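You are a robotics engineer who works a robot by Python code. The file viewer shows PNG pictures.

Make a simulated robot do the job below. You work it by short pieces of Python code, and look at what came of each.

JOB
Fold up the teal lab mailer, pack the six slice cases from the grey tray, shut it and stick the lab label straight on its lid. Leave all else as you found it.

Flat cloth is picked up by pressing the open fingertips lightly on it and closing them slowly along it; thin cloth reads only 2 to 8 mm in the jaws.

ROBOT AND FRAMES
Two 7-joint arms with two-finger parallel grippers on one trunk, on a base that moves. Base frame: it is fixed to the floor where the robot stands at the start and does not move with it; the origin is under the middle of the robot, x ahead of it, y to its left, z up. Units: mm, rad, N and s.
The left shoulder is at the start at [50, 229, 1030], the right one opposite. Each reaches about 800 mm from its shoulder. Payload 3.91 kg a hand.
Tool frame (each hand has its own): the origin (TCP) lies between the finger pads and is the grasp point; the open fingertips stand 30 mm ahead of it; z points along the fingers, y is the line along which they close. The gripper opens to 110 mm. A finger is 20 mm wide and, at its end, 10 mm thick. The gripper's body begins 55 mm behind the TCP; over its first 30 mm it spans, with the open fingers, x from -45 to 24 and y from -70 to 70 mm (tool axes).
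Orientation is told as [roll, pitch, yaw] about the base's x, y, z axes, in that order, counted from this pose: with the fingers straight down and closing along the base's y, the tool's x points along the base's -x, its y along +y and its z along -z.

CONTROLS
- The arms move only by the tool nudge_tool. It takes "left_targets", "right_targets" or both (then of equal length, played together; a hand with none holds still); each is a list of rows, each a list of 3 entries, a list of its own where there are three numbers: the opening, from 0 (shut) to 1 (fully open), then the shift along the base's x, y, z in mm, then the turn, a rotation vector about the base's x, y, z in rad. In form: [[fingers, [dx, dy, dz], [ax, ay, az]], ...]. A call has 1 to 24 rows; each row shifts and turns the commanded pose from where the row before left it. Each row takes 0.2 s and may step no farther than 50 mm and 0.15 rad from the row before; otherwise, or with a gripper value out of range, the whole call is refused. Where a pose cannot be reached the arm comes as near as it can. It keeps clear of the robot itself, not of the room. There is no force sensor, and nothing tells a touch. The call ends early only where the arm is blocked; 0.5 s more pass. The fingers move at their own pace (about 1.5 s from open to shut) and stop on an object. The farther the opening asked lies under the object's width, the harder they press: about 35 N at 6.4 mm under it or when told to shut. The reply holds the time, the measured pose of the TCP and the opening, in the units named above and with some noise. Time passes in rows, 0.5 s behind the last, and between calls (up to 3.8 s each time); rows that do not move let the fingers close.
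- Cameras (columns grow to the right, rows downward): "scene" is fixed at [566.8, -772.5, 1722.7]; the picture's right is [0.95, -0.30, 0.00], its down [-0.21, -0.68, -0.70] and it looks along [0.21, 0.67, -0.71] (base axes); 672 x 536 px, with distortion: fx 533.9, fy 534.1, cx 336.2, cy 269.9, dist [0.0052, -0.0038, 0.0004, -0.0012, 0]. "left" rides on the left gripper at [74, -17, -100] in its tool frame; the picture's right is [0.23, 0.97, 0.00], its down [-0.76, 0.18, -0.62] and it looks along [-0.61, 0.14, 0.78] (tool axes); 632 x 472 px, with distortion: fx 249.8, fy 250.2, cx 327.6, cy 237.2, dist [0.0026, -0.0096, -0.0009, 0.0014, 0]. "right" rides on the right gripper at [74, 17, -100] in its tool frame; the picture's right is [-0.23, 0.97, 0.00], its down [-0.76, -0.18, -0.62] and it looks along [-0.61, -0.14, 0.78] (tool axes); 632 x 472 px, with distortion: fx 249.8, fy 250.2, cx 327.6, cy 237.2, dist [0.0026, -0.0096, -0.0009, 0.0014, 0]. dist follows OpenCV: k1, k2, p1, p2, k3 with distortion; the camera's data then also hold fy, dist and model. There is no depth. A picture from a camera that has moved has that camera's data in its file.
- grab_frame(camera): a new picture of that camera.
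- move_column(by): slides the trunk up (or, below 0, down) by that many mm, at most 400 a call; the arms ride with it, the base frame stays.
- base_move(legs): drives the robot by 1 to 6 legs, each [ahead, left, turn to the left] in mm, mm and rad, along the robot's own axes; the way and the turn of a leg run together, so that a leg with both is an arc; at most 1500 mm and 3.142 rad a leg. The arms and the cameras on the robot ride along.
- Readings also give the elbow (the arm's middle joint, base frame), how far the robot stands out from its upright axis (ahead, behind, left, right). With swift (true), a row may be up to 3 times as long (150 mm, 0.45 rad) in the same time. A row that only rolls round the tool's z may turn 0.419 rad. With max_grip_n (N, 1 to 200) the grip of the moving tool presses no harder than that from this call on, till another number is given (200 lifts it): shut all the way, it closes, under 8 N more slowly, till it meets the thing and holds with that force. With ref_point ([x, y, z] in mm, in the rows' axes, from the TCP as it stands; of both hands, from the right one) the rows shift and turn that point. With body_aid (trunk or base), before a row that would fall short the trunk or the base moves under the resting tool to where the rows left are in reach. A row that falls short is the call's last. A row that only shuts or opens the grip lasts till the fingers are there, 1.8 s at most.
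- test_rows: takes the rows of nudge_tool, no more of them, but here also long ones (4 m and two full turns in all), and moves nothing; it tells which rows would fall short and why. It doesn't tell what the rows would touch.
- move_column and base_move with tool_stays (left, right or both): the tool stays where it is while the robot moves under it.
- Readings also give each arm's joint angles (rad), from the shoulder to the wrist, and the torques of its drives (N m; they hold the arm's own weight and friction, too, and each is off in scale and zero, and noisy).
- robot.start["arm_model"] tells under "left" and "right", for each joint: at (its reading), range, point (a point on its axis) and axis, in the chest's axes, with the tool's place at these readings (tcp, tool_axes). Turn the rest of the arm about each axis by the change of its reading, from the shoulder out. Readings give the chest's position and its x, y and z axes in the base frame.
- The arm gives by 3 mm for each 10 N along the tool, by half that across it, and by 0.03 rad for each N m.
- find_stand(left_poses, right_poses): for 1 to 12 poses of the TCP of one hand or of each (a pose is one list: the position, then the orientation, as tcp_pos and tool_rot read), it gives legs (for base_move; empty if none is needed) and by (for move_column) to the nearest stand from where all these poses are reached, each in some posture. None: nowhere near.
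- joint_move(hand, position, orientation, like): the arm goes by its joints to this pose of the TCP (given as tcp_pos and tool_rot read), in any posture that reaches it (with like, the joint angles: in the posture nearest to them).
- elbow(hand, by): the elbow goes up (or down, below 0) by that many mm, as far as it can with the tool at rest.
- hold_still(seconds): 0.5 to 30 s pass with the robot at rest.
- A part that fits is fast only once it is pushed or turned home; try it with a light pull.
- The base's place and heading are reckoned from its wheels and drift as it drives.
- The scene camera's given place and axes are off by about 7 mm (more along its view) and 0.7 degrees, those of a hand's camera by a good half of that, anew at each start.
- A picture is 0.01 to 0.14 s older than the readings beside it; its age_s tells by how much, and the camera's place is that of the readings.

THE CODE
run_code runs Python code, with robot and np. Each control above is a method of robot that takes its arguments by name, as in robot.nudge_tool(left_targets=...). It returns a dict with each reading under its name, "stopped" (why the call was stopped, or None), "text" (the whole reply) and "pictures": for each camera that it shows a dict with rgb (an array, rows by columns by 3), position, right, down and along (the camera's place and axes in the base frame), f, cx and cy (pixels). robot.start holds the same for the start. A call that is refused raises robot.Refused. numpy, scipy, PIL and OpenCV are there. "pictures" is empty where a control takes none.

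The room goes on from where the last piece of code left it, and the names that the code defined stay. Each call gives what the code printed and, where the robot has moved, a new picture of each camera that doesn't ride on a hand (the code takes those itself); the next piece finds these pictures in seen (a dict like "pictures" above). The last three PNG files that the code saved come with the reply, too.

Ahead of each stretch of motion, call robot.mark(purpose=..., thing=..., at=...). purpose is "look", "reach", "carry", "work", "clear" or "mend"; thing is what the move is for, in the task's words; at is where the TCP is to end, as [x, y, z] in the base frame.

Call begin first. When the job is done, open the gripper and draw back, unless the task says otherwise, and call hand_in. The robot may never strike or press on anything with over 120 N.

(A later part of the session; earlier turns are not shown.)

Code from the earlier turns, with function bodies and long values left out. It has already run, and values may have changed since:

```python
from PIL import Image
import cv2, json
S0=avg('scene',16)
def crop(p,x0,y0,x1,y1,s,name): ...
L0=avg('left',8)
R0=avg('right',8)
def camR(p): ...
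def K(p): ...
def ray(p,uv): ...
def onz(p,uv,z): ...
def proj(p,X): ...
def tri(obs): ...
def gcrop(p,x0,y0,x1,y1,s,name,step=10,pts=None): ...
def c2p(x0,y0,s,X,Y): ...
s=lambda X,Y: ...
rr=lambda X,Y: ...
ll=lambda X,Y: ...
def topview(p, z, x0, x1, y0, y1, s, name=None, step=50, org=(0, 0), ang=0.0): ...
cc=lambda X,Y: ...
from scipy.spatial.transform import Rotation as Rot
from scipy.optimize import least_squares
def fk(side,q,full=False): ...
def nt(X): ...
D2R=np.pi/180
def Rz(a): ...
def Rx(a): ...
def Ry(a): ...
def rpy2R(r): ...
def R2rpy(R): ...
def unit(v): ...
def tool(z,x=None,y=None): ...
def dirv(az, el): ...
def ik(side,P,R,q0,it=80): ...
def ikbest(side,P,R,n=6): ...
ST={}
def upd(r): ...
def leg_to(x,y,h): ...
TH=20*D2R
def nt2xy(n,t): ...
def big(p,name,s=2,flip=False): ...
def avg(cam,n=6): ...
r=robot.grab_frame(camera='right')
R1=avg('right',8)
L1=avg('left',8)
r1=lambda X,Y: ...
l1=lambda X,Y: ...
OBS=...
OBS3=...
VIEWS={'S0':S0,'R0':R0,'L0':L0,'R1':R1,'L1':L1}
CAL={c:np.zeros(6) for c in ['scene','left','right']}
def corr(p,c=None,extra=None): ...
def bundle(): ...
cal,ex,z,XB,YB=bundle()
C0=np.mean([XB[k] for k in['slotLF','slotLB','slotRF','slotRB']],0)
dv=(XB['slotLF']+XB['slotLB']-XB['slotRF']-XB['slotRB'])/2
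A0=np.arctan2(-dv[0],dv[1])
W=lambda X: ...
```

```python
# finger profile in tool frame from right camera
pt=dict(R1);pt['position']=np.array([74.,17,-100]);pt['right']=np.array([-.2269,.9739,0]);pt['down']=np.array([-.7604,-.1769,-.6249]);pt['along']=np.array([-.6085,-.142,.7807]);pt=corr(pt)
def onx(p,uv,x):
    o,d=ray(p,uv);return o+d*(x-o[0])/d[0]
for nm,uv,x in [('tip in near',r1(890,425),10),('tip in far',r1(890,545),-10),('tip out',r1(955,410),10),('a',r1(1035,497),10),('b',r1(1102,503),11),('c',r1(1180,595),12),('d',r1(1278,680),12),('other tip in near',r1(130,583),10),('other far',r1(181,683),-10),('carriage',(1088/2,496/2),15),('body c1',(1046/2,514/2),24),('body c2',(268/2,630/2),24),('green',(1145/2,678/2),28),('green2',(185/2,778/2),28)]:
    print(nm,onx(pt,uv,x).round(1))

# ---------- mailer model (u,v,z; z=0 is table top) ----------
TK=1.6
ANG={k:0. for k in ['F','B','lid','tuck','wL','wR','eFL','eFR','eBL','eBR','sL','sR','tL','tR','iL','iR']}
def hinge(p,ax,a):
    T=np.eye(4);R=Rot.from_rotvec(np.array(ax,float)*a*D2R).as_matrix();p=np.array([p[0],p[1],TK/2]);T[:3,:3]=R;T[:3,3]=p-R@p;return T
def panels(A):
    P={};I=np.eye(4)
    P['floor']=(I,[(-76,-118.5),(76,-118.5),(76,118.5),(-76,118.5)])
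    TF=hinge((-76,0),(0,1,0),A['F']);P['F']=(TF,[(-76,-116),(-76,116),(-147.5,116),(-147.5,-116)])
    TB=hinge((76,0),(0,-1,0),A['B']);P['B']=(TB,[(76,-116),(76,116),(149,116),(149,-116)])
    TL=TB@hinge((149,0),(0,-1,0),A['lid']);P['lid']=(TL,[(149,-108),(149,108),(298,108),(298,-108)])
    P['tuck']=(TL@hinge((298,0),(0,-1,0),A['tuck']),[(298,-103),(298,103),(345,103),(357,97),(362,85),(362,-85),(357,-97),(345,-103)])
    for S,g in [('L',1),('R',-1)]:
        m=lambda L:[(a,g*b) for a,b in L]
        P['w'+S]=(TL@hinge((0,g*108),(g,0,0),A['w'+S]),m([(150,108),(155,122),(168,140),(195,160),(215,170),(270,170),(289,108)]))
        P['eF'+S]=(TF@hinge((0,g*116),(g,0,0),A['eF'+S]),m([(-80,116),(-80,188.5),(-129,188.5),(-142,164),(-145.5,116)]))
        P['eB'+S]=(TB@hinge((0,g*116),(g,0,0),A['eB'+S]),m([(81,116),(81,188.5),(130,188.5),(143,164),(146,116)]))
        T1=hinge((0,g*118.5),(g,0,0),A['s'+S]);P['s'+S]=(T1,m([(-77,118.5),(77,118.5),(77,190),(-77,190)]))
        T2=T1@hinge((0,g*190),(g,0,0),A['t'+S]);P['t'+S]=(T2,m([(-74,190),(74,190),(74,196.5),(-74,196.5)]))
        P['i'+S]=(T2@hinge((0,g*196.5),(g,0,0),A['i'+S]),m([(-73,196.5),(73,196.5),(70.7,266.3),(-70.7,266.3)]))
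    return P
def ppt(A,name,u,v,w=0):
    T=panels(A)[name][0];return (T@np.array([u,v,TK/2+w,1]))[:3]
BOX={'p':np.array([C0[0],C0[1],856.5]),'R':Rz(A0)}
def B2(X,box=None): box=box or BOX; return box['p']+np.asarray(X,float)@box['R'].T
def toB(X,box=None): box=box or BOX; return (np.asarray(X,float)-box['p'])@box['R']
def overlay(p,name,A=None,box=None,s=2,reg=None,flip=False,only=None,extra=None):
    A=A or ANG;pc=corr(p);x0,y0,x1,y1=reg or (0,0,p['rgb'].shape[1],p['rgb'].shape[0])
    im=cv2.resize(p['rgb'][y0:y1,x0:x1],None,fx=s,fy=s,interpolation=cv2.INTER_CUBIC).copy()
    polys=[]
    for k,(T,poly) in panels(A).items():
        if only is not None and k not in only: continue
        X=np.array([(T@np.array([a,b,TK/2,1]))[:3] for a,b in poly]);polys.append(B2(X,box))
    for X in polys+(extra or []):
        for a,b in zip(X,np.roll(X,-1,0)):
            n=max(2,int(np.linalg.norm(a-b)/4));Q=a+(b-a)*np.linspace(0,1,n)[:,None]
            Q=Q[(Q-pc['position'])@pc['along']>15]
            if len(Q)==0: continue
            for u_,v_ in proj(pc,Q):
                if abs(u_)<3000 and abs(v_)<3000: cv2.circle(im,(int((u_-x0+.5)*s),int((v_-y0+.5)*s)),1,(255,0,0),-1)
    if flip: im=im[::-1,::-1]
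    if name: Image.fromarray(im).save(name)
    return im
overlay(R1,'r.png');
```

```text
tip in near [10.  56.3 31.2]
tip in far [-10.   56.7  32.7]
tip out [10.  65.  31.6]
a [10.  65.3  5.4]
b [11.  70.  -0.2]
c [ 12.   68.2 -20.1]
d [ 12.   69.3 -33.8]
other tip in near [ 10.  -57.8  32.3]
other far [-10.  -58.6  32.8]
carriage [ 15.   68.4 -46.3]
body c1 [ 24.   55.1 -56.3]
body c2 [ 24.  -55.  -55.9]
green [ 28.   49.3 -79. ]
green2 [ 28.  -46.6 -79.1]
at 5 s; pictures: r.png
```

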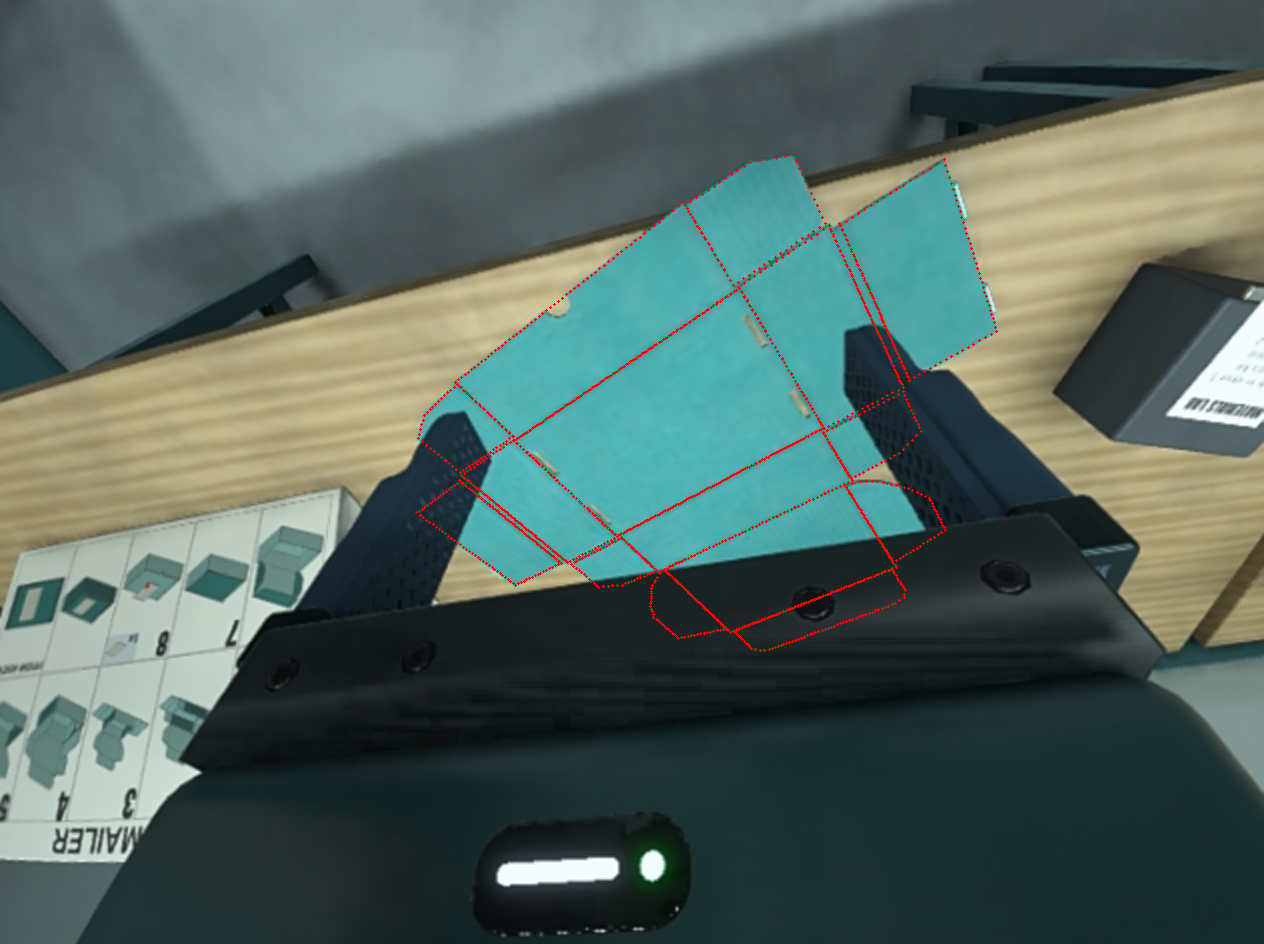

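```python
from scipy.spatial.transform import Slerp
def meas(sd): return np.array(ST[sd+'_tcp_pos'],float),rpy2R(ST[sd+'_tool_rot'])
CMD={}
def resync(sd,g=None):
    p,R=meas(sd);CMD[sd]=[p,R,CMD[sd][2] if g is None else g]
resync('left',1.0);resync('right',1.0)
def wp(tip,R,g=None,box=None):
    "waypoint from fingertip-centre and tool axes given in the box frame"
    box=box or BOX;Rb=box['R']@R;return (B2(tip,box)-30*Rb[:,2],Rb,g)
def curB(sd,box=None,m=False):
    box=box or BOX;p,R=meas(sd) if m else CMD[sd][:2]
    return toB(p+30*R[:,2],box),box['R'].T@R
def plan(left=None,right=None,v=40,w=0.14,smooth=True):
    ways={k:x for k,x in [('left',left),('right',right)] if x}
    n=max(len(x) for x in ways.values());cur={k:list(CMD[k]) for k in ways};seq={k:[] for k in ways}
    vs=v if isinstance(v,(list,tuple)) else [v]*n
    for i in range(n):
        tg={}
        for k,x in ways.items():
            a=x[i] if i<len(x) and x[i] is not None else (cur[k][0],cur[k][1],None)
            tg[k]=[np.array(a[0],float),a[1],cur[k][2] if a[2] is None else a[2]]
        m=1
        for k in ways:
            m=max(m,int(np.ceil(np.linalg.norm(tg[k][0]-cur[k][0])/vs[i]-1e-6)),int(np.ceil(Rot.from_matrix(tg[k][1]@cur[k][1].T).magnitude()/w-1e-6)))
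        for k in ways:
            rv=Rot.from_matrix(tg[k][1]@cur[k][1].T).as_rotvec()
            for j in range(1,m+1):
                f=j/m;seq[k].append([cur[k][0]+(tg[k][0]-cur[k][0])*f,Rot.from_rotvec(rv*f).as_matrix()@cur[k][1],tg[k][2]])
            cur[k]=tg[k]
    return seq
def torows(k,seq,start=None):
    c=start or CMD[k];rows=[]
    for p,R,g in seq:
        rows.append([float(g),[float(x) for x in p-c[0]],[float(x) for x in Rot.from_matrix(R@c[1].T).as_rotvec()]]);c=[p,R,g]
    return rows
def test(left=None,right=None,**kw):
    ways={k:x for k,x in [('left',left),('right',right)] if x};a={}
    seq=plan(left,right,v=1e5,w=10)
    for k in seq: a[k+'_targets']=torows(k,seq[k])
    r=robot.test_rows(**a);print(r['text']);return r
def report(sides=('left','right')):
    for k in sides:
        p,R=meas(k);tb,Rb=curB(k,m=True)
        print(k,'tipB',tb.round(1),'errB',((p-CMD[k][0])@BOX['R']).round(1),'rerr',(Rot.from_matrix(R@CMD[k][1].T).as_rotvec()@BOX['R']).round(3),'open',ST[k+'_opening'],'q',np.round(ST[k+'_joint angles'],2),'elb',toB(ST[k+'_elbow']).round(0))
def run(seq,quiet=False,**kw):
    N=len(next(iter(seq.values())));nc=int(np.ceil(N/24));b=np.linspace(0,N,nc+1).round().astype(int)
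    for i0,i1 in zip(b[:-1],b[1:]):
        a={k+'_targets':torows(k,seq[k][i0:i1]) for k in seq}
        r=upd(robot.nudge_tool(**a,**kw))
        for k in seq: CMD[k]=list(seq[k][i1-1])
        bad=r['stopped'] or any(np.linalg.norm(meas(k)[0]-CMD[k][0])>15 for k in seq)
        if bad:
            print('STOPPED',r['stopped'],r['text']);report(seq.keys());raise RuntimeError('stopped')
    if not quiet: report(seq.keys())
    return r
def go(left=None,right=None,v=40,w=0.14,quiet=False,**kw): return run(plan(left,right,v,w),quiet,**kw)
def mark(purpose,thing,w_): robot.mark(purpose=purpose,thing=thing,at=[float(x) for x in w_[0]])
GOAL={'p':np.r_[nt2xy(651,-112),856.5],'R':Rz(TH)}
Rd=tool(dirv(-10,80),x=-dirv(-10,0))
w1=wp([8,-52,45],Rd,0.85)
wl=wp([-150,230,170],tool(dirv(-30,75),x=dirv(120,0)),1.0,GOAL)
test(right=[w1,wp([8,-52,0],Rd),wp([8,-52,0],Rd,box=GOAL)],left=[wl,None,None]);
```

```text
left hand would fall short: row 1, 2, 3 (row 1: joint 4 at its end (1 is at the shoulder); short by 23.0 mm and 0.122 rad; the last pose is in reach with the trunk moved by -100.0 mm; with body_aid the robot looks for a place from which the rows are in reach)
at 5 s; pictures: scene
```

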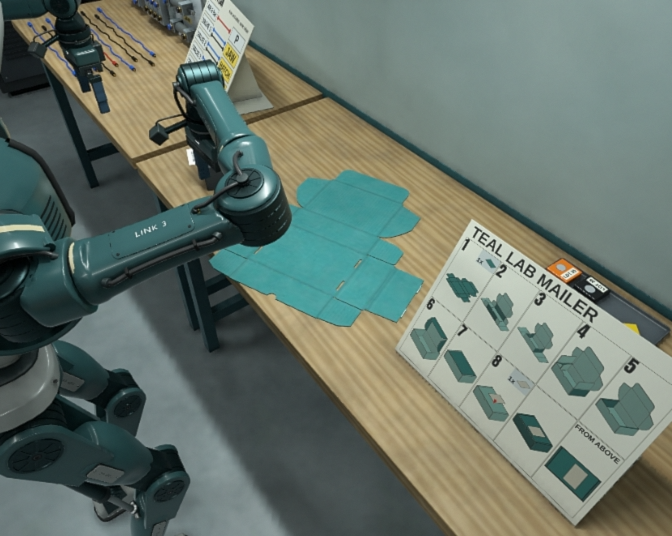

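```python
mark('reach','teal lab mailer',wp([8,-52,0],Rd))
go(right=[w1])
R2=avg('right',6);overlay(R2,'r.png');
```

```text
right tipB [  8.5 -54.2  45.3] errB [ 0.6 -2.1  0.4] rerr [-0.001  0.003 -0.001] open 93.9 q [ 1.42  0.29 -1.7   1.   -1.7   1.2  -2.6 ] elb [-314. -123.  329.]
at 7 s; pictures: scene, r.png
```

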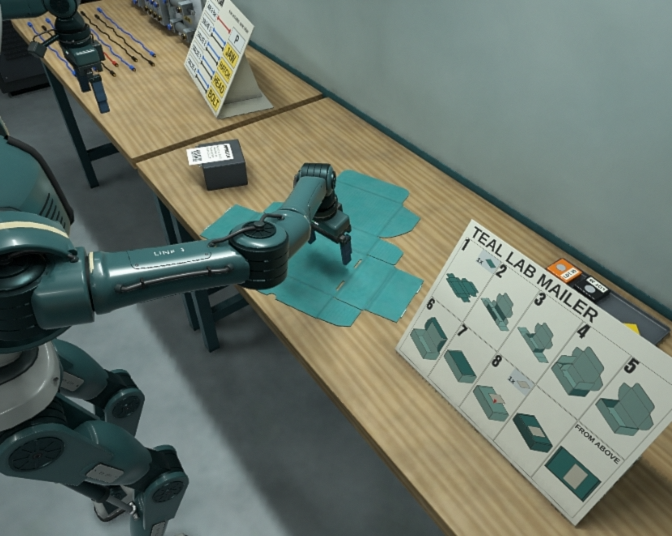

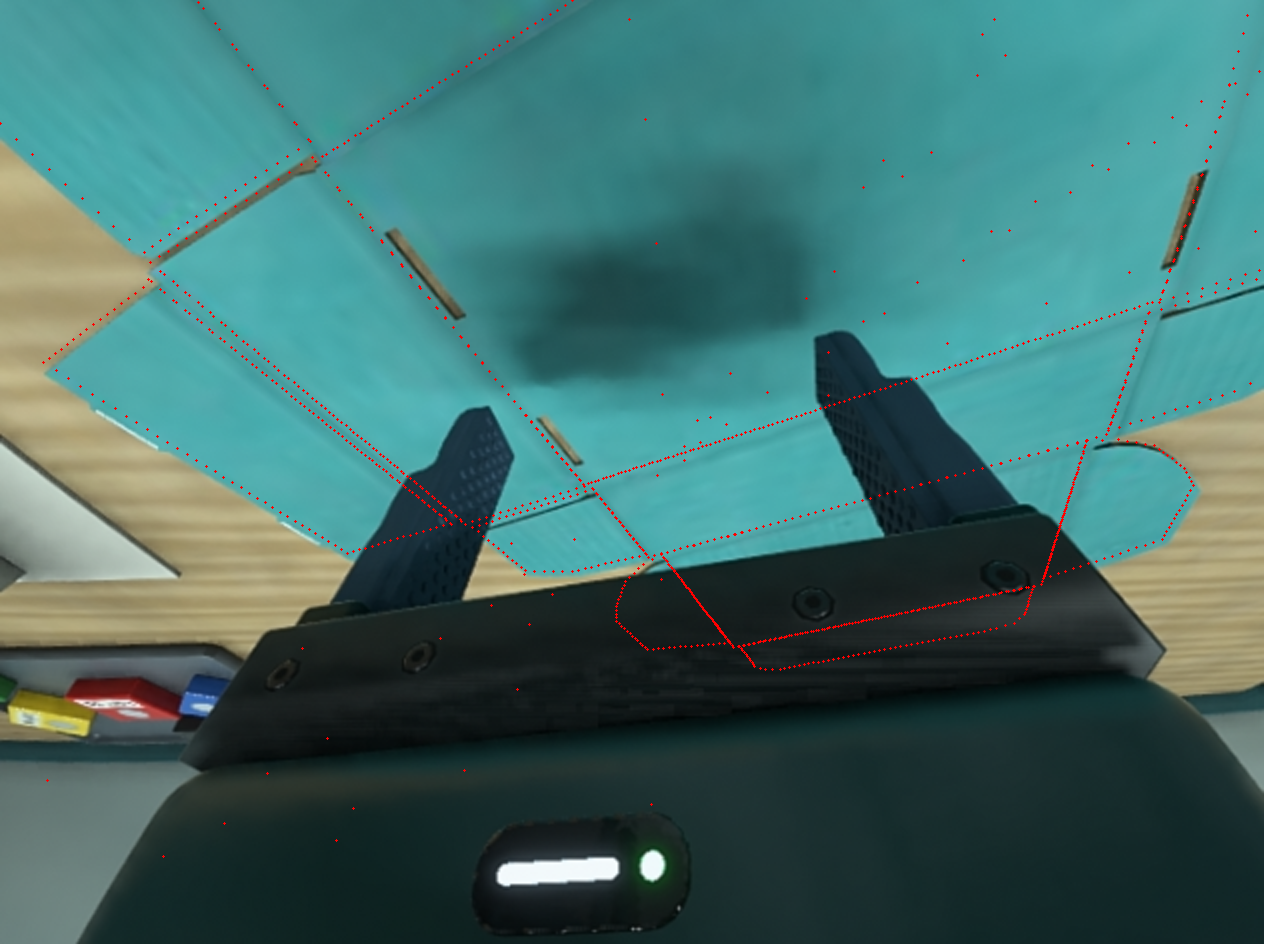

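```python
h=lambda X,Y:(X/2-.25,Y/2-.25)
VIEWS['R2']=R2
OBS['slotRF']['R2']=h(426,274);OBS['slotRB']['R2']=h(560,441);OBS['slotLB']['R2']=h(1184,220)
OBS['cBL']['R2']=h(1163,316);OBS['cBR']['R2']=h(596,494);OBS['cFR']['R2']=h(317,161)
OBS['inRF']={'S0':s(1081,964),'R2':h(46,372)}
FING={'right':[((10,55,30),r1(890,425)),((-10,55,30),r1(890,545)),((10,-55,30),r1(130,583)),((-10,-55,30),r1(181,683))],
      'left':[((10,-55,30),l1(925,401)),((-10,-55,30),l1(926,521)),((10,55,30),h(846,406)),((-10,55,30),h(819,455))]}
def toolcam(p,sd):
    q=dict(p);g=1 if sd=='right' else -1
    q['position']=np.array([74.,17*g,-100]);q['right']=np.array([-.2269*g,.9739,0]);q['down']=np.array([-.7604,-.1769*g,-.6249]);q['along']=np.array([-.6085,-.142*g,.7807]);return q
# exact mount from start readings
for sd,p in [('right',R0),('left',L0)]:
    Rt=rpy2R(robot.start[sd+'_tool_rot']);print(sd,(Rt.T@(p['position']-robot.start[sd+'_tcp_pos'])).round(1),(Rt.T@camR(p)).T.round(4))
TC={'right':toolcam(R0,'right'),'left':toolcam(L0,'left')}
def bundle():
    names=list(OBS);n3=list(OBS3);vs=[k for k in VIEWS if k!='S0']
    X0=np.array([onz(corr(S0),OBS[k]['S0'],858)[:2] for k in names]);Y0=np.array([tri([(corr(VIEWS[v]),uv) for v,uv in OBS3[k].items()])[0] for k in n3])
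    x0=np.r_[np.zeros(18),np.zeros(6*len(vs)),858,X0.ravel(),Y0.ravel(),0,0,0]
    def un(x):
        cal=dict(zip(['scene','left','right'],x[:18].reshape(3,6)*[1,1,1,.001,.001,.001]));i=18
        ex=dict(zip(vs,x[i:i+6*len(vs)].reshape(-1,6)*[1,1,1,.001,.001,.001]));i+=6*len(vs)
        z=x[i];X=x[i+1:i+1+2*len(names)].reshape(-1,2);Y=x[i+1+2*len(names):-3].reshape(-1,3)
        return cal,ex,z,X,Y
    def res(x):
        cal,ex,z,X,Y=un(x);V={k:corr(p,cal[p['cam']],ex.get(k)) for k,p in VIEWS.items()};o=[]
        for k,xy in zip(names,X):
            for v,uv in OBS[k].items(): o+=list((proj(V[v],[*xy,z])[0]-uv)/(0.45 if v!='R2' else .8))
        for k,Yk in zip(n3,Y):
            for v,uv in OBS3[k].items(): o+=list((proj(V[v],Yk)[0]-uv)/0.7)
        for sd in FING:
            pc=corr(TC[sd],cal[sd])
            for Xf,uv in FING[sd]:
                Xf=np.array(Xf,float);Xf+=np.sign(Xf)*x[-3:];o+=list((proj(pc,Xf)[0]-uv)/0.8)
        o+=list(x[-3:]/[.5,.4,.5])
        o+=list(cal['scene']/[4,4,7,.008,.008,.008])+list(cal['left']/[2.5,2.5,3.5,.005,.005,.005])+list(cal['right']/[2.5,2.5,3.5,.005,.005,.005])
        for v in vs: o+=list(ex[v]/([3,3,.7,.001,.001,.004] if v[1]=='0' else [.8,.8,.7,.001,.001,.0015]))
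        return np.array(o)
    so=least_squares(res,x0,loss='soft_l1',f_scale=2);cal,ex,z,X,Y=un(so.x)
    cov=np.linalg.inv(so.jac.T@so.jac);i=18+6*len(vs)
    print('rms',np.sqrt(np.mean(so.fun**2)),'z',z,'+-',np.sqrt(cov[i,i]),'fing',so.x[-3:])
    for c in cal: print(c,cal[c].round(4))
    for v in ex: print(v,ex[v].round(4))
    return cal,ex,z,dict(zip(names,X)),dict(zip(n3,Y))
cal,ex,z,XB,YB=bundle();CAL.update(cal)
C0=np.mean([XB[k] for k in['slotLF','slotLB','slotRF','slotRB']],0)
dv=(XB['slotLF']+XB['slotLB']-XB['slotRF']-XB['slotRB'])/2
A0=np.arctan2(-dv[0],dv[1]);print(C0,A0/D2R,np.linalg.norm(dv))
for k,v in XB.items(): print(k,(Rz(-A0)[:2,:2]@(v-C0)).round(1))
gcrop(R2,0,270,140,390,8,'r.png')
```

```text
right [  73.    16.3 -100.9] [[-0.2249  0.9744  0.0023]
 [-0.7608 -0.1742 -0.6252]
 [-0.6088 -0.1424  0.7804]]
left [  75.1  -16.7 -101.2] [[ 0.2262  0.9741  0.0019]
 [-0.7616  0.178  -0.6232]
 [-0.6074  0.1395  0.7821]]
rms 0.5192444629740707 z 859.2242246398082 +- 1.4392825804350904 fing [-0.63689075  0.3584009  -0.04116654]
scene [ 2.1706 -3.2645  0.072   0.003   0.0136 -0.0131]
left [-0.9915  1.6149  2.9569 -0.0009  0.0028 -0.0042]
right [ 1.2598 -0.7087  1.3064 -0.0009  0.0022 -0.0028]
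R0 [ 2.4485 -0.7627 -0.0956 -0.0001  0.      0.001 ]
L0 [ 2.8758 -0.4548  0.0231  0.0001 -0.0001  0.0001]
R1 [-0.3698  0.7633  0.8248  0.0004 -0.0001  0.0007]
L1 [ 0.0595 -0.1668 -0.0826 -0.      0.0001 -0.0002]
R2 [-0.1511 -0.5203 -0.6922 -0.0002  0.0001 -0.0006]
[789.36355736 109.87408266] 42.60150122824962 224.46304725370805
slotLF [-40.5 112.2]
slotLB [ 40.5 112.3]
slotRF [ -40.9 -112.1]
slotRB [  40.9 -112.4]
inLF [-69.9 265.6]
inLB [ 70.7 265.7]
inRB [  70.7 -265.5]
earFL [-128.9  188.2]
notchR [-147.7  -11. ]
notchL [-147.1   11.3]
cFL [-78.  117.3]
cBL [ 79.3 116.7]
cBR [  79.6 -115.8]
cFR [ -77.7 -116.7]
inRF [ -70.7 -264.6]
at 7 s; pictures: r.png
```

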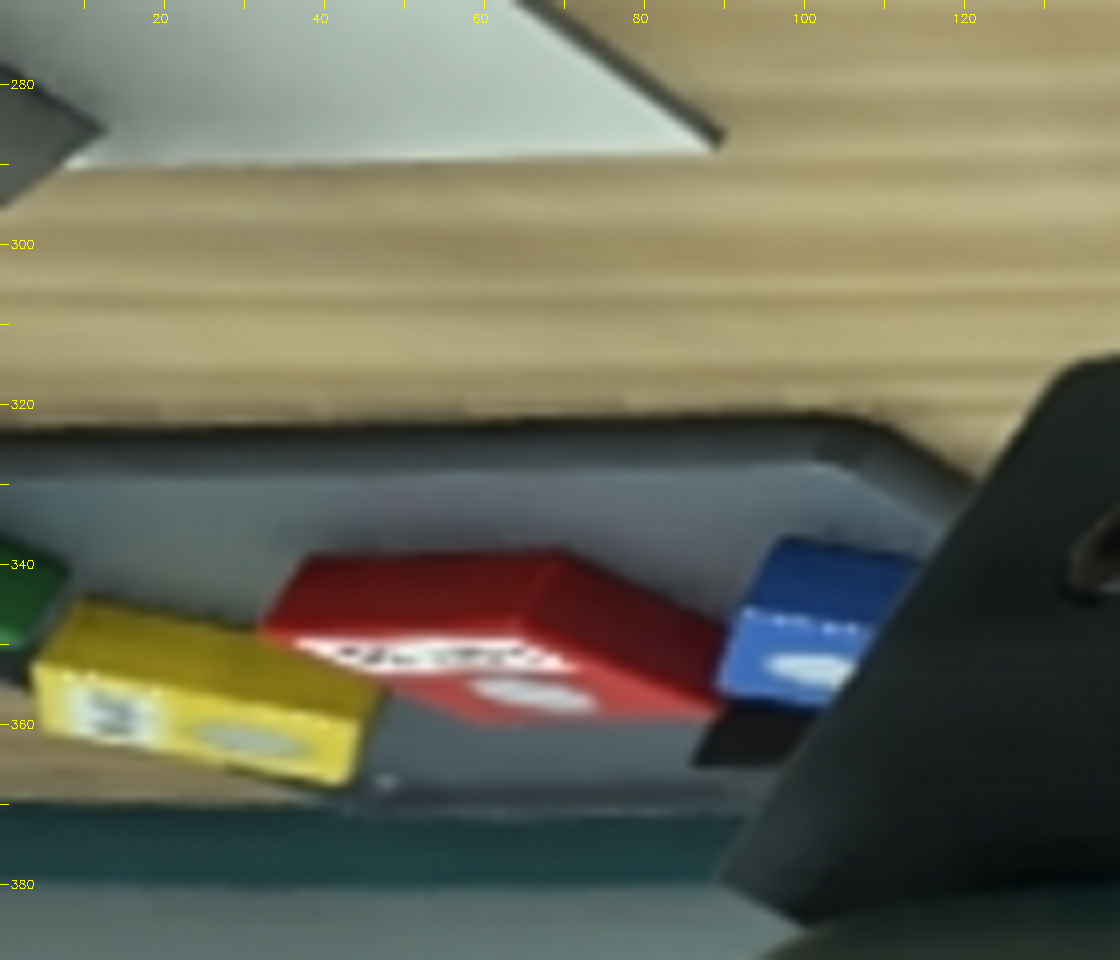

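```python
BOX={'p':np.array([C0[0],C0[1],857.6]),'R':Rz(A0)};GOAL['p'][2]=857.6
def jac(sd):
    q=np.array(ST[sd+'_joint angles']);p,R,pts,axs=fk(sd,q,True);Cx=np.array(ST['chest axes']).T
    return np.vstack([Cx@np.cross(axs,p-pts).T/1000,Cx@axs.T])
print(ST['right_joint torques'])
go(right=[wp([8,-52,12],Rd),wp([8,-52,-0.3],Rd)],v=[25,6])
print(ST['right_joint torques'],ST['chest position'])
R3=avg('right',4);overlay(R3,'r.png');
```

```text
[15.35, 0.65, 5.2, 0.78, -0.27, -0.16, 0.05]
right tipB [  8.1 -53.4   5.5] errB [ 0.  -1.4  5.8] rerr [-0.    -0.002  0.002] open 93.8 q [ 1.35  0.24 -1.7   0.9  -1.71  1.14 -2.66] elb [-314. -105.  304.]
[9.53, -0.7, 3.13, 0.81, -0.06, -0.47, -0.02] [209.1, -30.8, 1233.0]
at 9 s; pictures: scene, r.png
```

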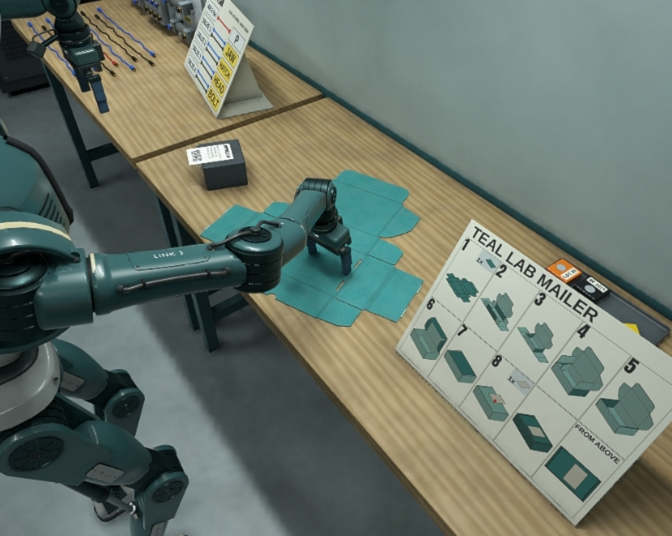

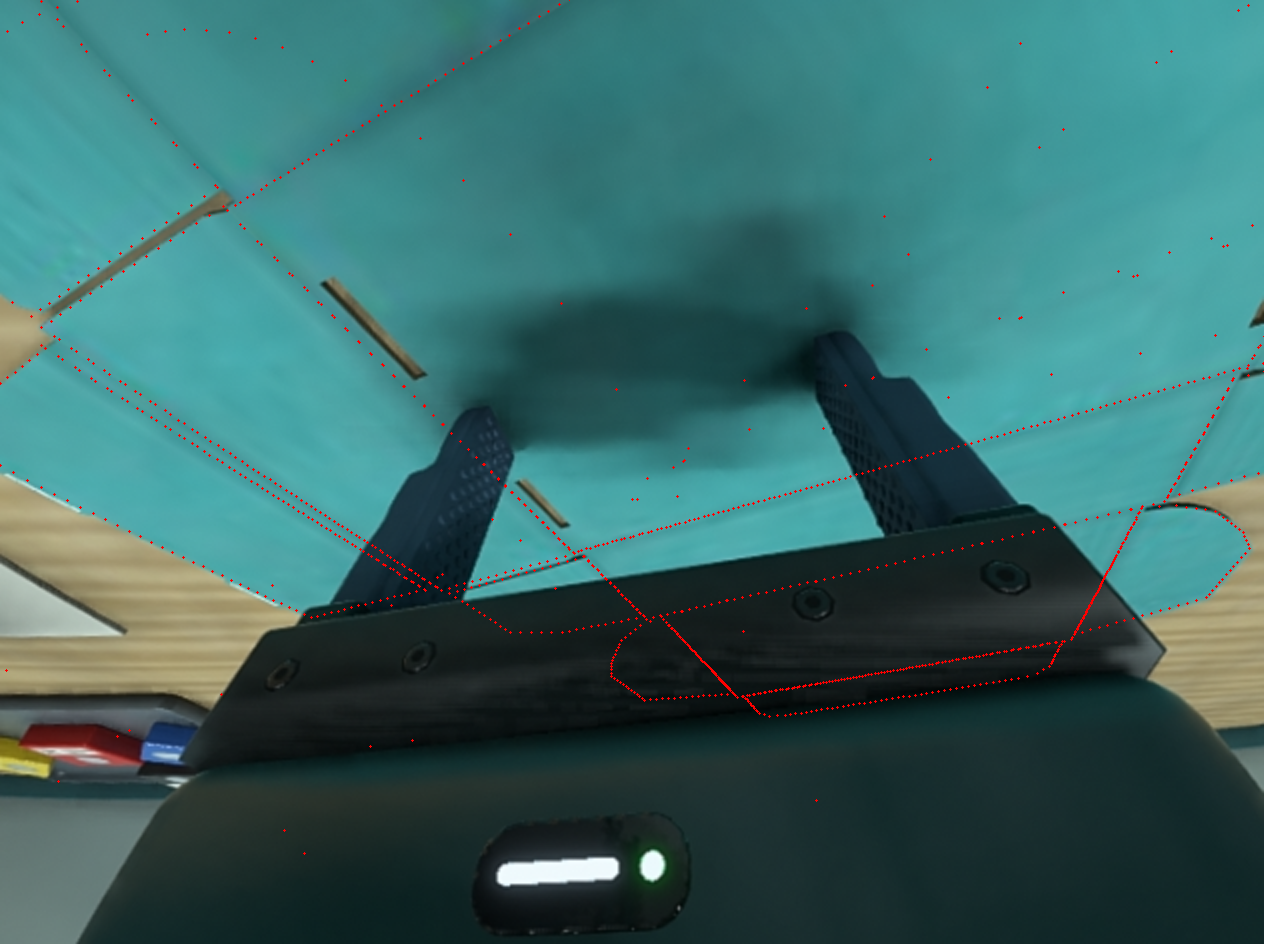

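```python
BOX['p'][2]=860;GOAL['p'][2]=860
tb,Rb=curB('right');print(tb)
wg=wp(tb+[0,0,0.5],Rb,box=GOAL)
mark('carry','teal lab mailer',wg)
go(right=[wg],v=18)
BOX={'p':GOAL['p'].copy(),'R':GOAL['R'].copy()}
print(ST['right_joint torques'])
R4=avg('right',4);overlay(R4,'r.png');L4=avg('left',4);overlay(L4,'l.png');
```

```text
[  8.  -52.   -2.7]
right tipB [-107.    47.     3.7] errB [ 2.7 -1.5  5.9] rerr [-0.009 -0.012 -0.001] open 93.8 q [ 1.37  0.37 -1.8   1.61 -1.98  1.27 -1.62] elb [-334. -144.  309.]
[6.72, -1.54, 3.7, 1.9, 0.87, -0.38, -0.1]
at 11 s; pictures: scene, r.png, l.png
```

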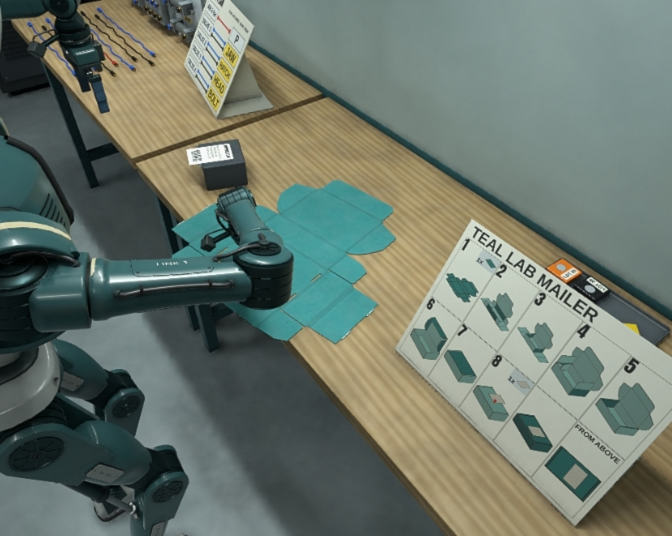

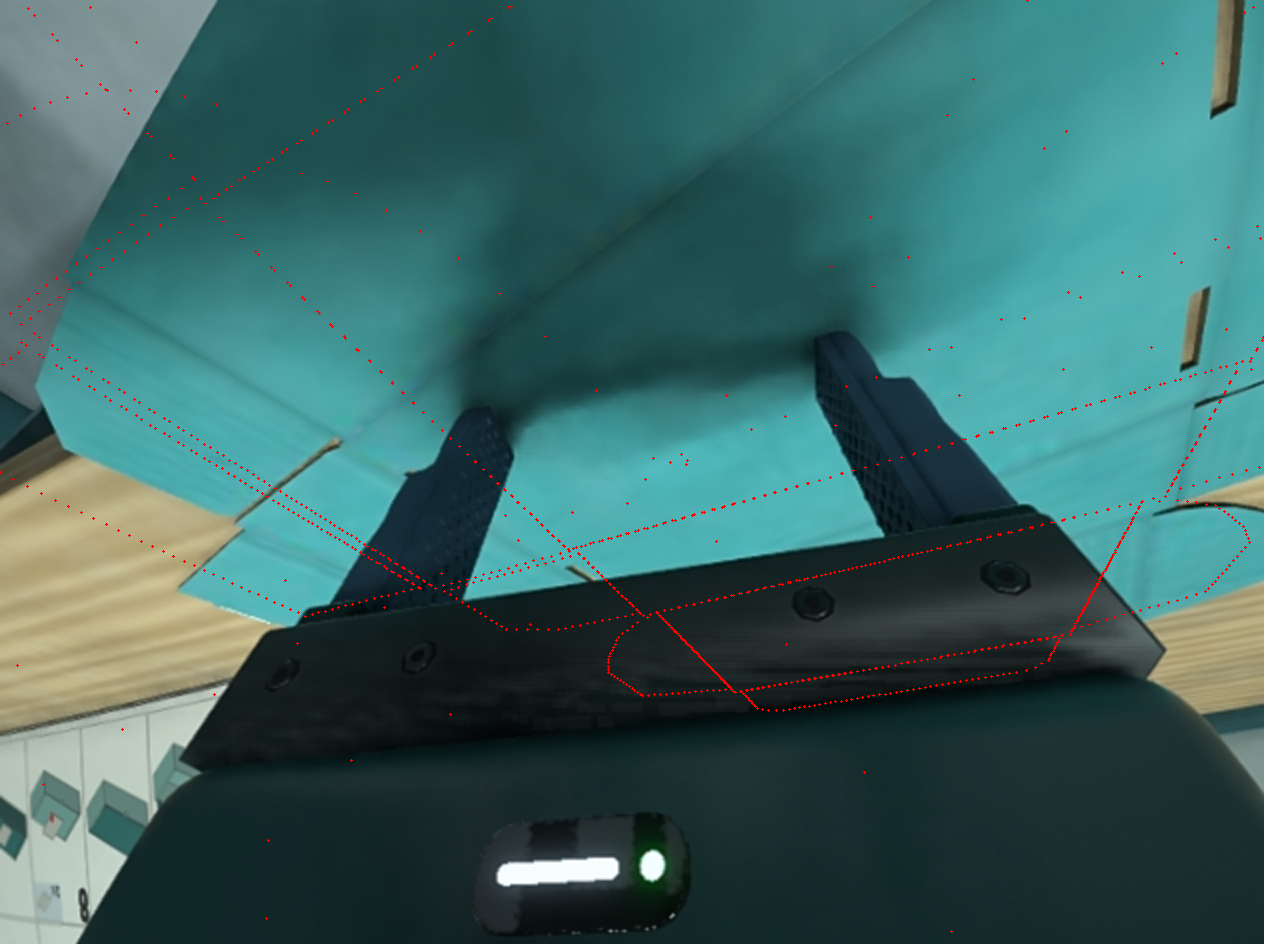

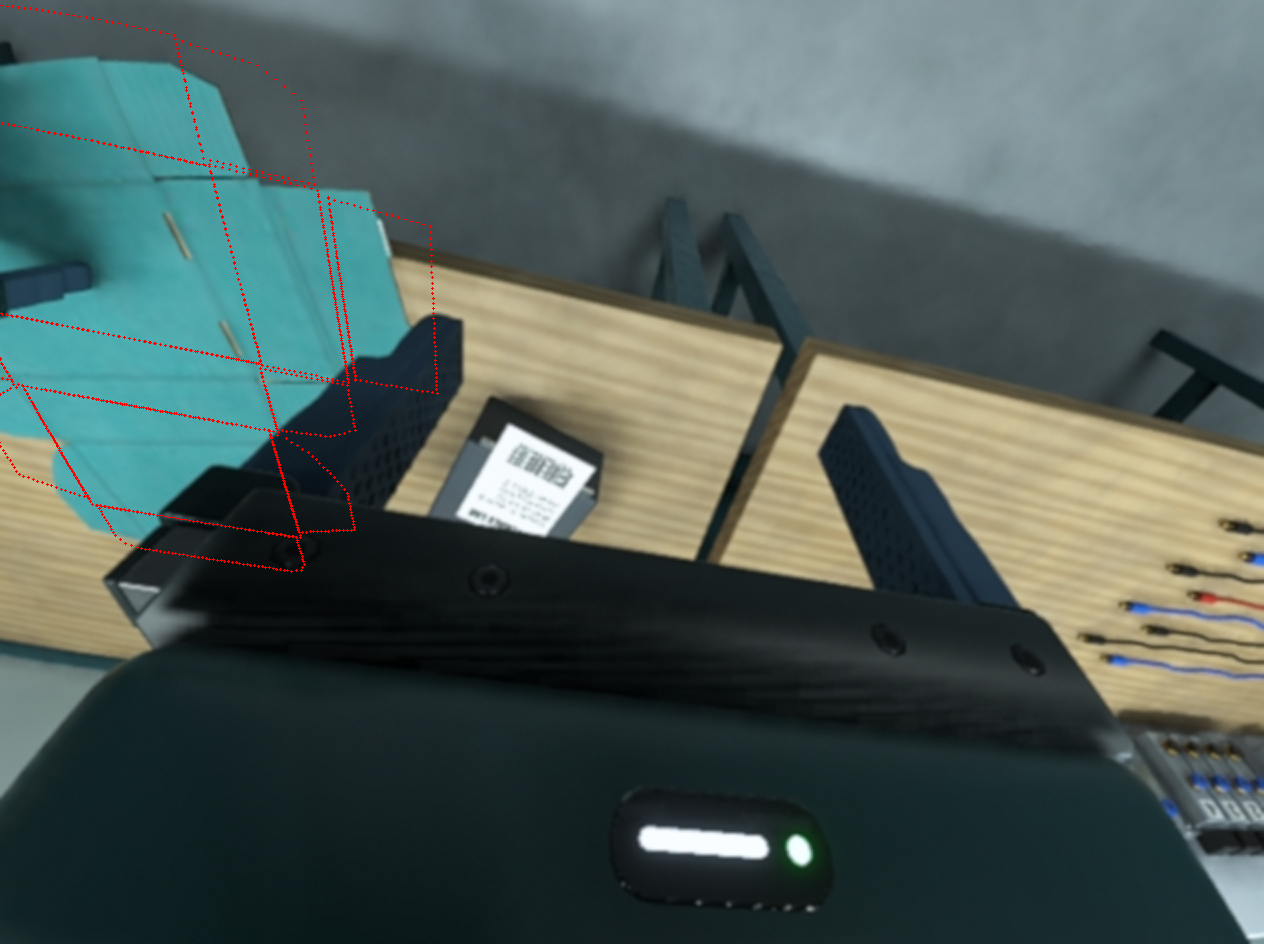

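```python
def fit(obs,pose=True,angs=(),apply=True,sig=1.0,prior=None):
    "obs: (picture,panel,(u,v[,w]),pixel)"
    yaw0=np.arctan2(BOX['R'][1,0],BOX['R'][0,0]);pcs={id(o[0]):corr(o[0]) for o in obs}
    def un(x):
        b={'p':BOX['p']+np.r_[x[0],x[1],0],'R':Rz(yaw0+x[2]*D2R)};A=dict(ANG)
        for i,k in enumerate(angs): A[k]=x[3+i]
        return b,A
    def res(x):
        b,A=un(x);P_=panels(A);o=[]
        for p,nm,uv,px in obs:
            w=uv[2] if len(uv)>2 else 0
            X=(P_[nm][0]@np.array([uv[0],uv[1],TK/2+w,1]))[:3];o+=list((proj(pcs[id(p)],B2(X,b))[0]-px)/sig)
        o+=list(np.array(x[:3])*(1e-3 if pose else 1e2))
        o+=[(x[3+i]-ANG[k])*(1e-3 if not prior or k not in prior else 1/prior[k]) for i,k in enumerate(angs)]
        return np.array(o)
    so=least_squares(res,np.r_[0,0,0,[ANG[k] for k in angs]],loss='soft_l1',f_scale=2);b,A=un(so.x)
    print('res',so.fun[:2*len(obs)].reshape(-1,2).round(1).tolist())
    print('box W',W(b['p']).round(1),'yaw',round((yaw0-TH)/D2R+so.x[2],2),{k:round(A[k],1) for k in angs})
    if apply: BOX.update(b);ANG.update(A)
    return b,A
def ptc(sg,fb): return ('floor',((40.7 if fb=='B' else -40.7),112.3*(1 if sg=='L' else -1),.8))
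fit([(R4,*ptc('L','B'),h(1195,328)),(R4,'floor',(79.4,117,.8),h(1196,405)),(R4,'floor',(-78,-117,.8),h(340,440)),(R4,'iR',(-70.7,-265.5,.8),h(178,591)),(R4,'eFR',(-129,-188.3,.8),h(35,384)),
     (L4,*ptc('L','F'),h(178,236)),(L4,'iL',(-70.7,265.7,.8),h(369,191)),(L4,'floor',(-78,117,.8),h(154,178))])
overlay(R4,'r.png');overlay(L4,'l.png');print(curB('right',m=True)[0])
```

```text
res [[1.2, 2.2], [1.9, 1.4], [-4.0, -1.2], [-6.5, -1.7], [8.6, 28.9], [-1.3, -1.2], [-0.2, 0.6], [-0.0, -0.7]]
box W [ 689.8 -132.7  860. ] yaw 11.51 {}
[-33.08389962 -25.70700503   3.73988768]
at 11 s; pictures: r.png, l.png
```

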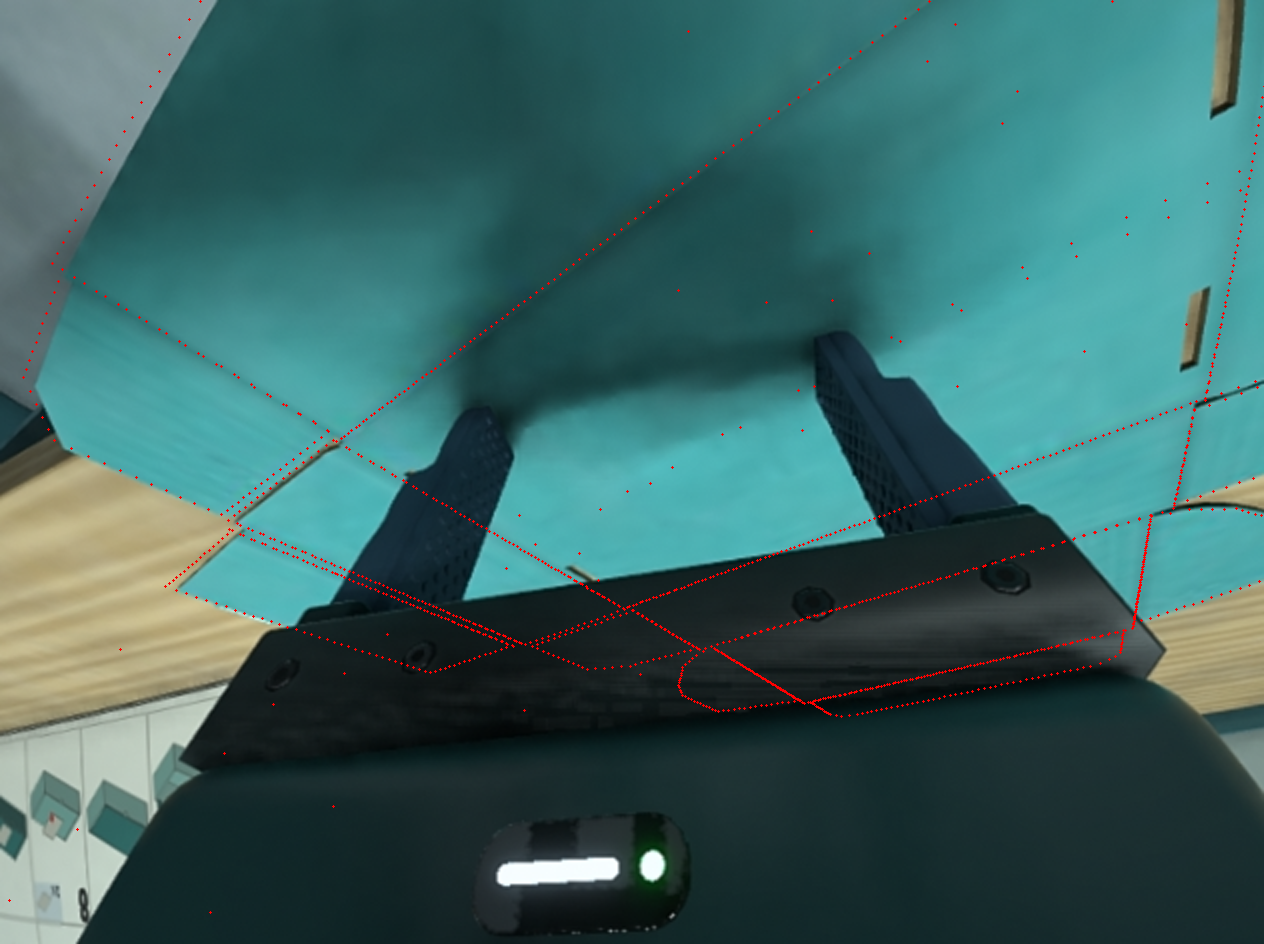

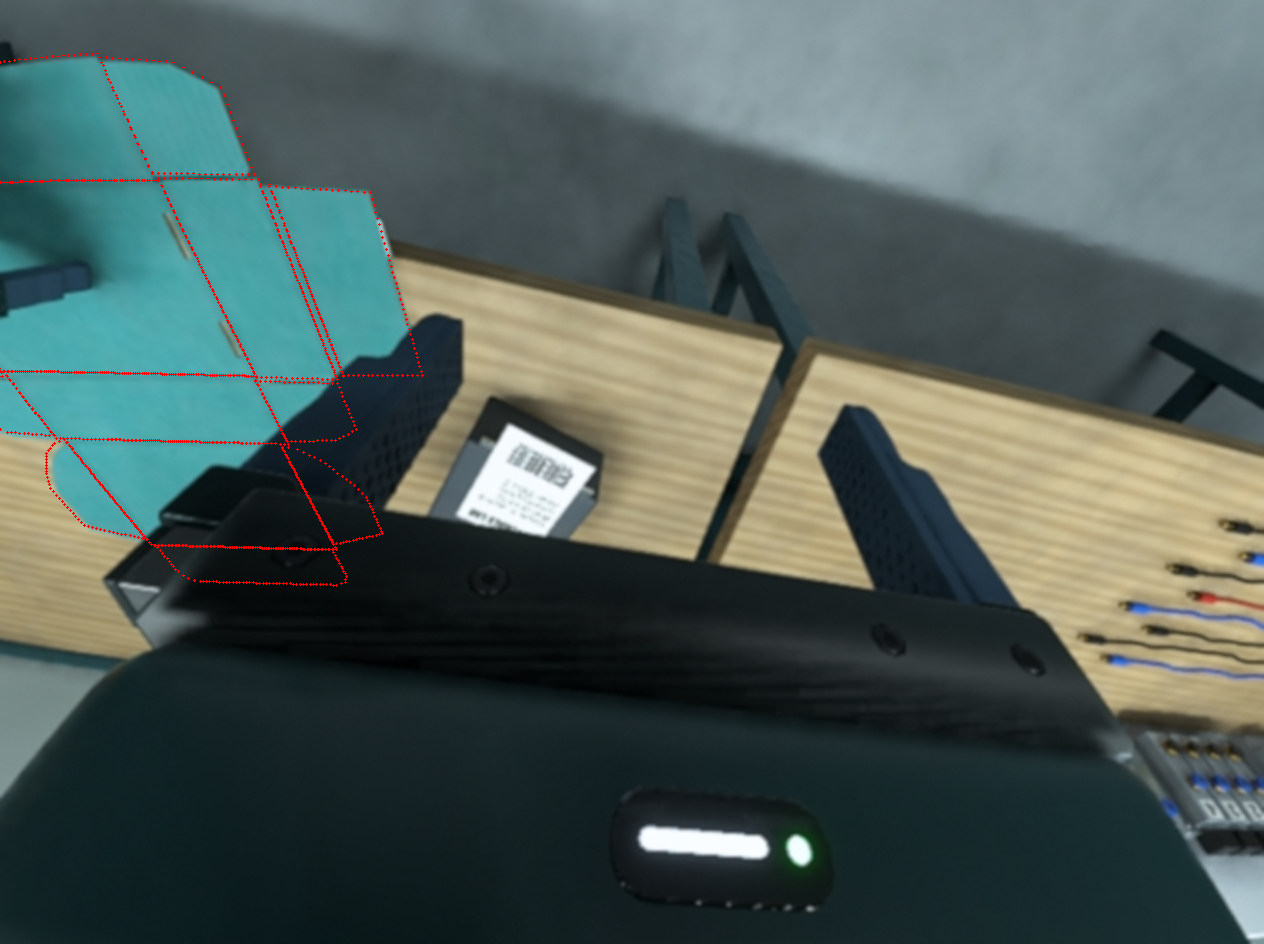

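```python
fit([(R4,*ptc('L','B'),h(1195,328)),(R4,'floor',(79.4,117,.8),h(1196,405)),(R4,'floor',(-78,-117,.8),h(340,440)),(R4,'iR',(-70.7,-265.5,.8),h(178,591)),(R4,'eFR',(-142,-164,.8),h(35,384)),
     (L4,*ptc('L','F'),h(178,236)),(L4,'iL',(-70.7,265.7,.8),h(369,191)),(L4,'floor',(-78,117,.8),h(154,178))])
def gboxes(sd,g):
    o=55*g;c=17 if sd=='right' else -17
    return {'f+':[(-10,10),(o,o+10),(3,30)],'f-':[(-10,10),(-o-10,-o),(3,30)],
      'F+':[(-12,12),(o,o+15),(-46,3)],'F-':[(-12,12),(-o-15,-o),(-46,3)],
      'c+':[(-16,16),(o,o+15),(-66,-46)],'c-':[(-16,16),(-o-15,-o),(-66,-46)],
      'body':[(-26,24),(-56,56),(-80,-55)],'body2':[(-32,30),(-54,54),(-112,-78)],'aux':[(-52,-28),(-26,26),(-120,-62)],
      'cam':[(60,98),(c-24,c+24),(-132,-90)],'brk':[(30,80),(c-14,c+14),(-135,-115)],'wrist':[(-42,42),(-42,42),(-235,-112)]}
def boxedges(b):
    (x0,x1),(y0,y1),(z0,z1)=b
    return [np.array([(x0,y0,z),(x1,y0,z),(x1,y1,z),(x0,y1,z)],float) for z in (z0,z1)]+[np.array([(x,y,z0),(x,y,z1)],float) for x in(x0,x1) for y in (y0,y1)]
def gpolys(sd):
    p,R=meas(sd);return [p+e@R.T for b in gboxes(sd,ST[sd+'_opening']/110).values() for e in boxedges(b)]
S4=avg('scene',6)
a=overlay(S4,None,s=6,reg=(10,0,130,130),only=[],extra=gpolys('left'));b=overlay(S4,None,s=6,reg=(180,170,300,300),only=[],extra=gpolys('right'))
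Image.fromarray(np.hstack([a,b])).save('a.png')
# knees and hips
for nm,uv,lat in [('knee R',(188,470),-130),('knee L',(147,395),130),('hip R',(75,430),-150),('waist',(60,360),0),('chest',(75,215),0)]:
    o,d=ray(corr(S4),uv);o=W(o);d=W(d);X=o+d*(-105+lat-o[1])/d[1];print(nm,(X-[186,-105,0]).round(0))
BLc=onz(corr(S0),cc(22,565),860);BRc=onz(corr(S0),cc(744,1268),860);e=unit(BRc-BLc)
o,d=ray(corr(S0),cc(328,37)); TLc=o+d*((BLc-o)@e)/(d@e);print(W(BLc),W(BRc),W(TLc),W(onz(corr(R2),(89,287),860)),W(onz(corr(R2),(12,285),860)))
print({k:W(v).round(0) for k,v in YB.items()})
```

```text
res [[2.2, 2.7], [3.3, 1.5], [-0.4, 1.4], [-1.8, -0.0], [-0.8, 1.5], [-1.1, -0.7], [-0.6, 0.2], [-0.0, -0.1]]
box W [ 691.4 -132.1  860. ] yaw 11.98 {}
knee R [ 169. -130.  408.]
knee L [174. 130. 415.]
hip R [  12. -150.  816.]
waist [ 41.   0. 840.]
chest [ 169.   -0. 1147.]
[ 763.8070612  -493.26114253  860.        ] [ 766.5974181 -912.6937798  860.       ] [ 910.00589598 -492.28852645 1128.18428902] [ 956.54947323 -487.69784391  860.        ] [ 948.20044291 -573.02248176  860.        ]
{'lab1': array([714., 303., 933.]), 'lab2': array([688., 231., 932.]), 'blkF': array([712., 201., 861.]), 'blkB': array([815., 167., 856.]), 'lab3': array([796., 194., 930.]), 'cardBL': array([ 766., -491.,  860.])}
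at 11 s; pictures: a.png
```

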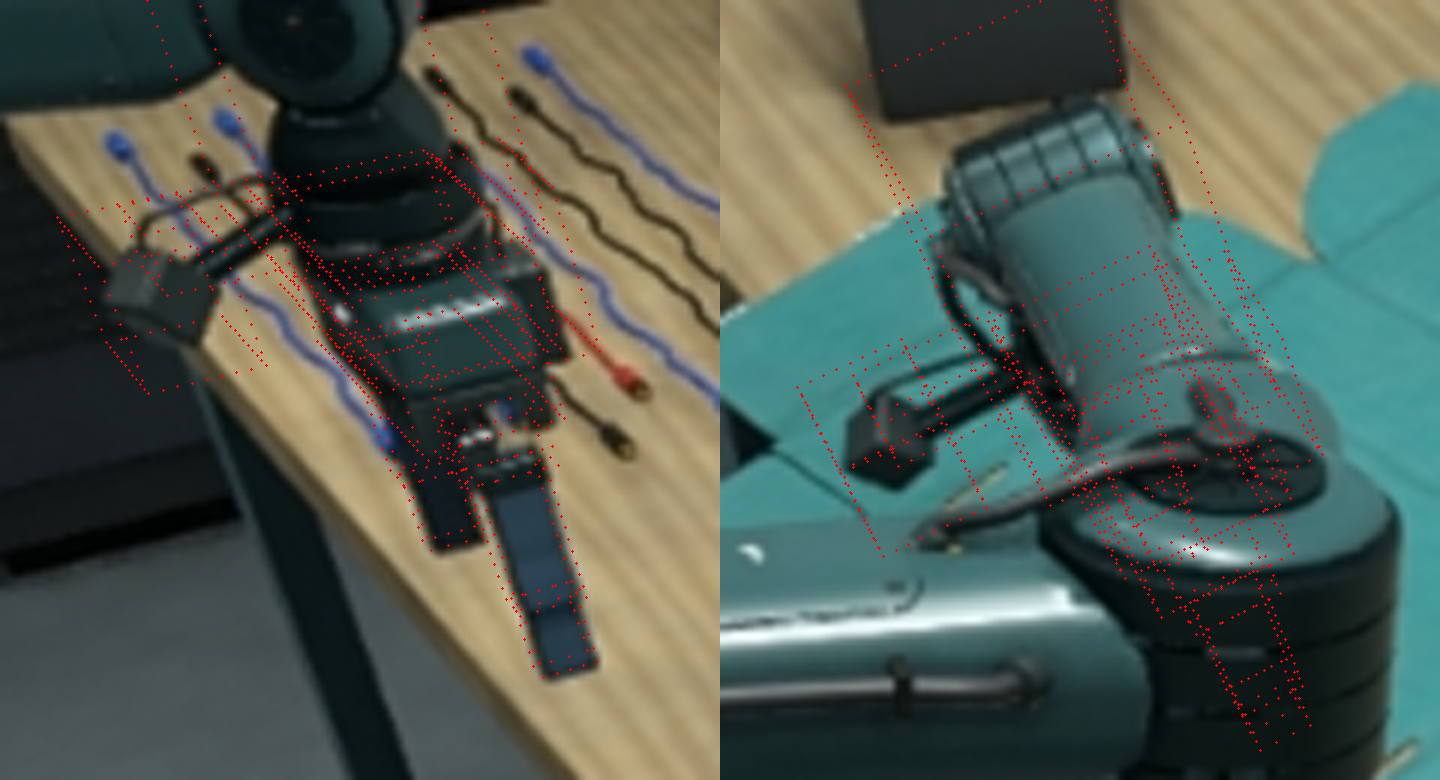

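```python
from matplotlib.path import Path as MPath
```

```text
Traceback (most recent call last):
  File "code22", line 2, in <module>
    from matplotlib.path import Path as MPath
ModuleNotFoundError: No module named 'matplotlib'
at 11 s; pictures: none, as the robot has not moved
```

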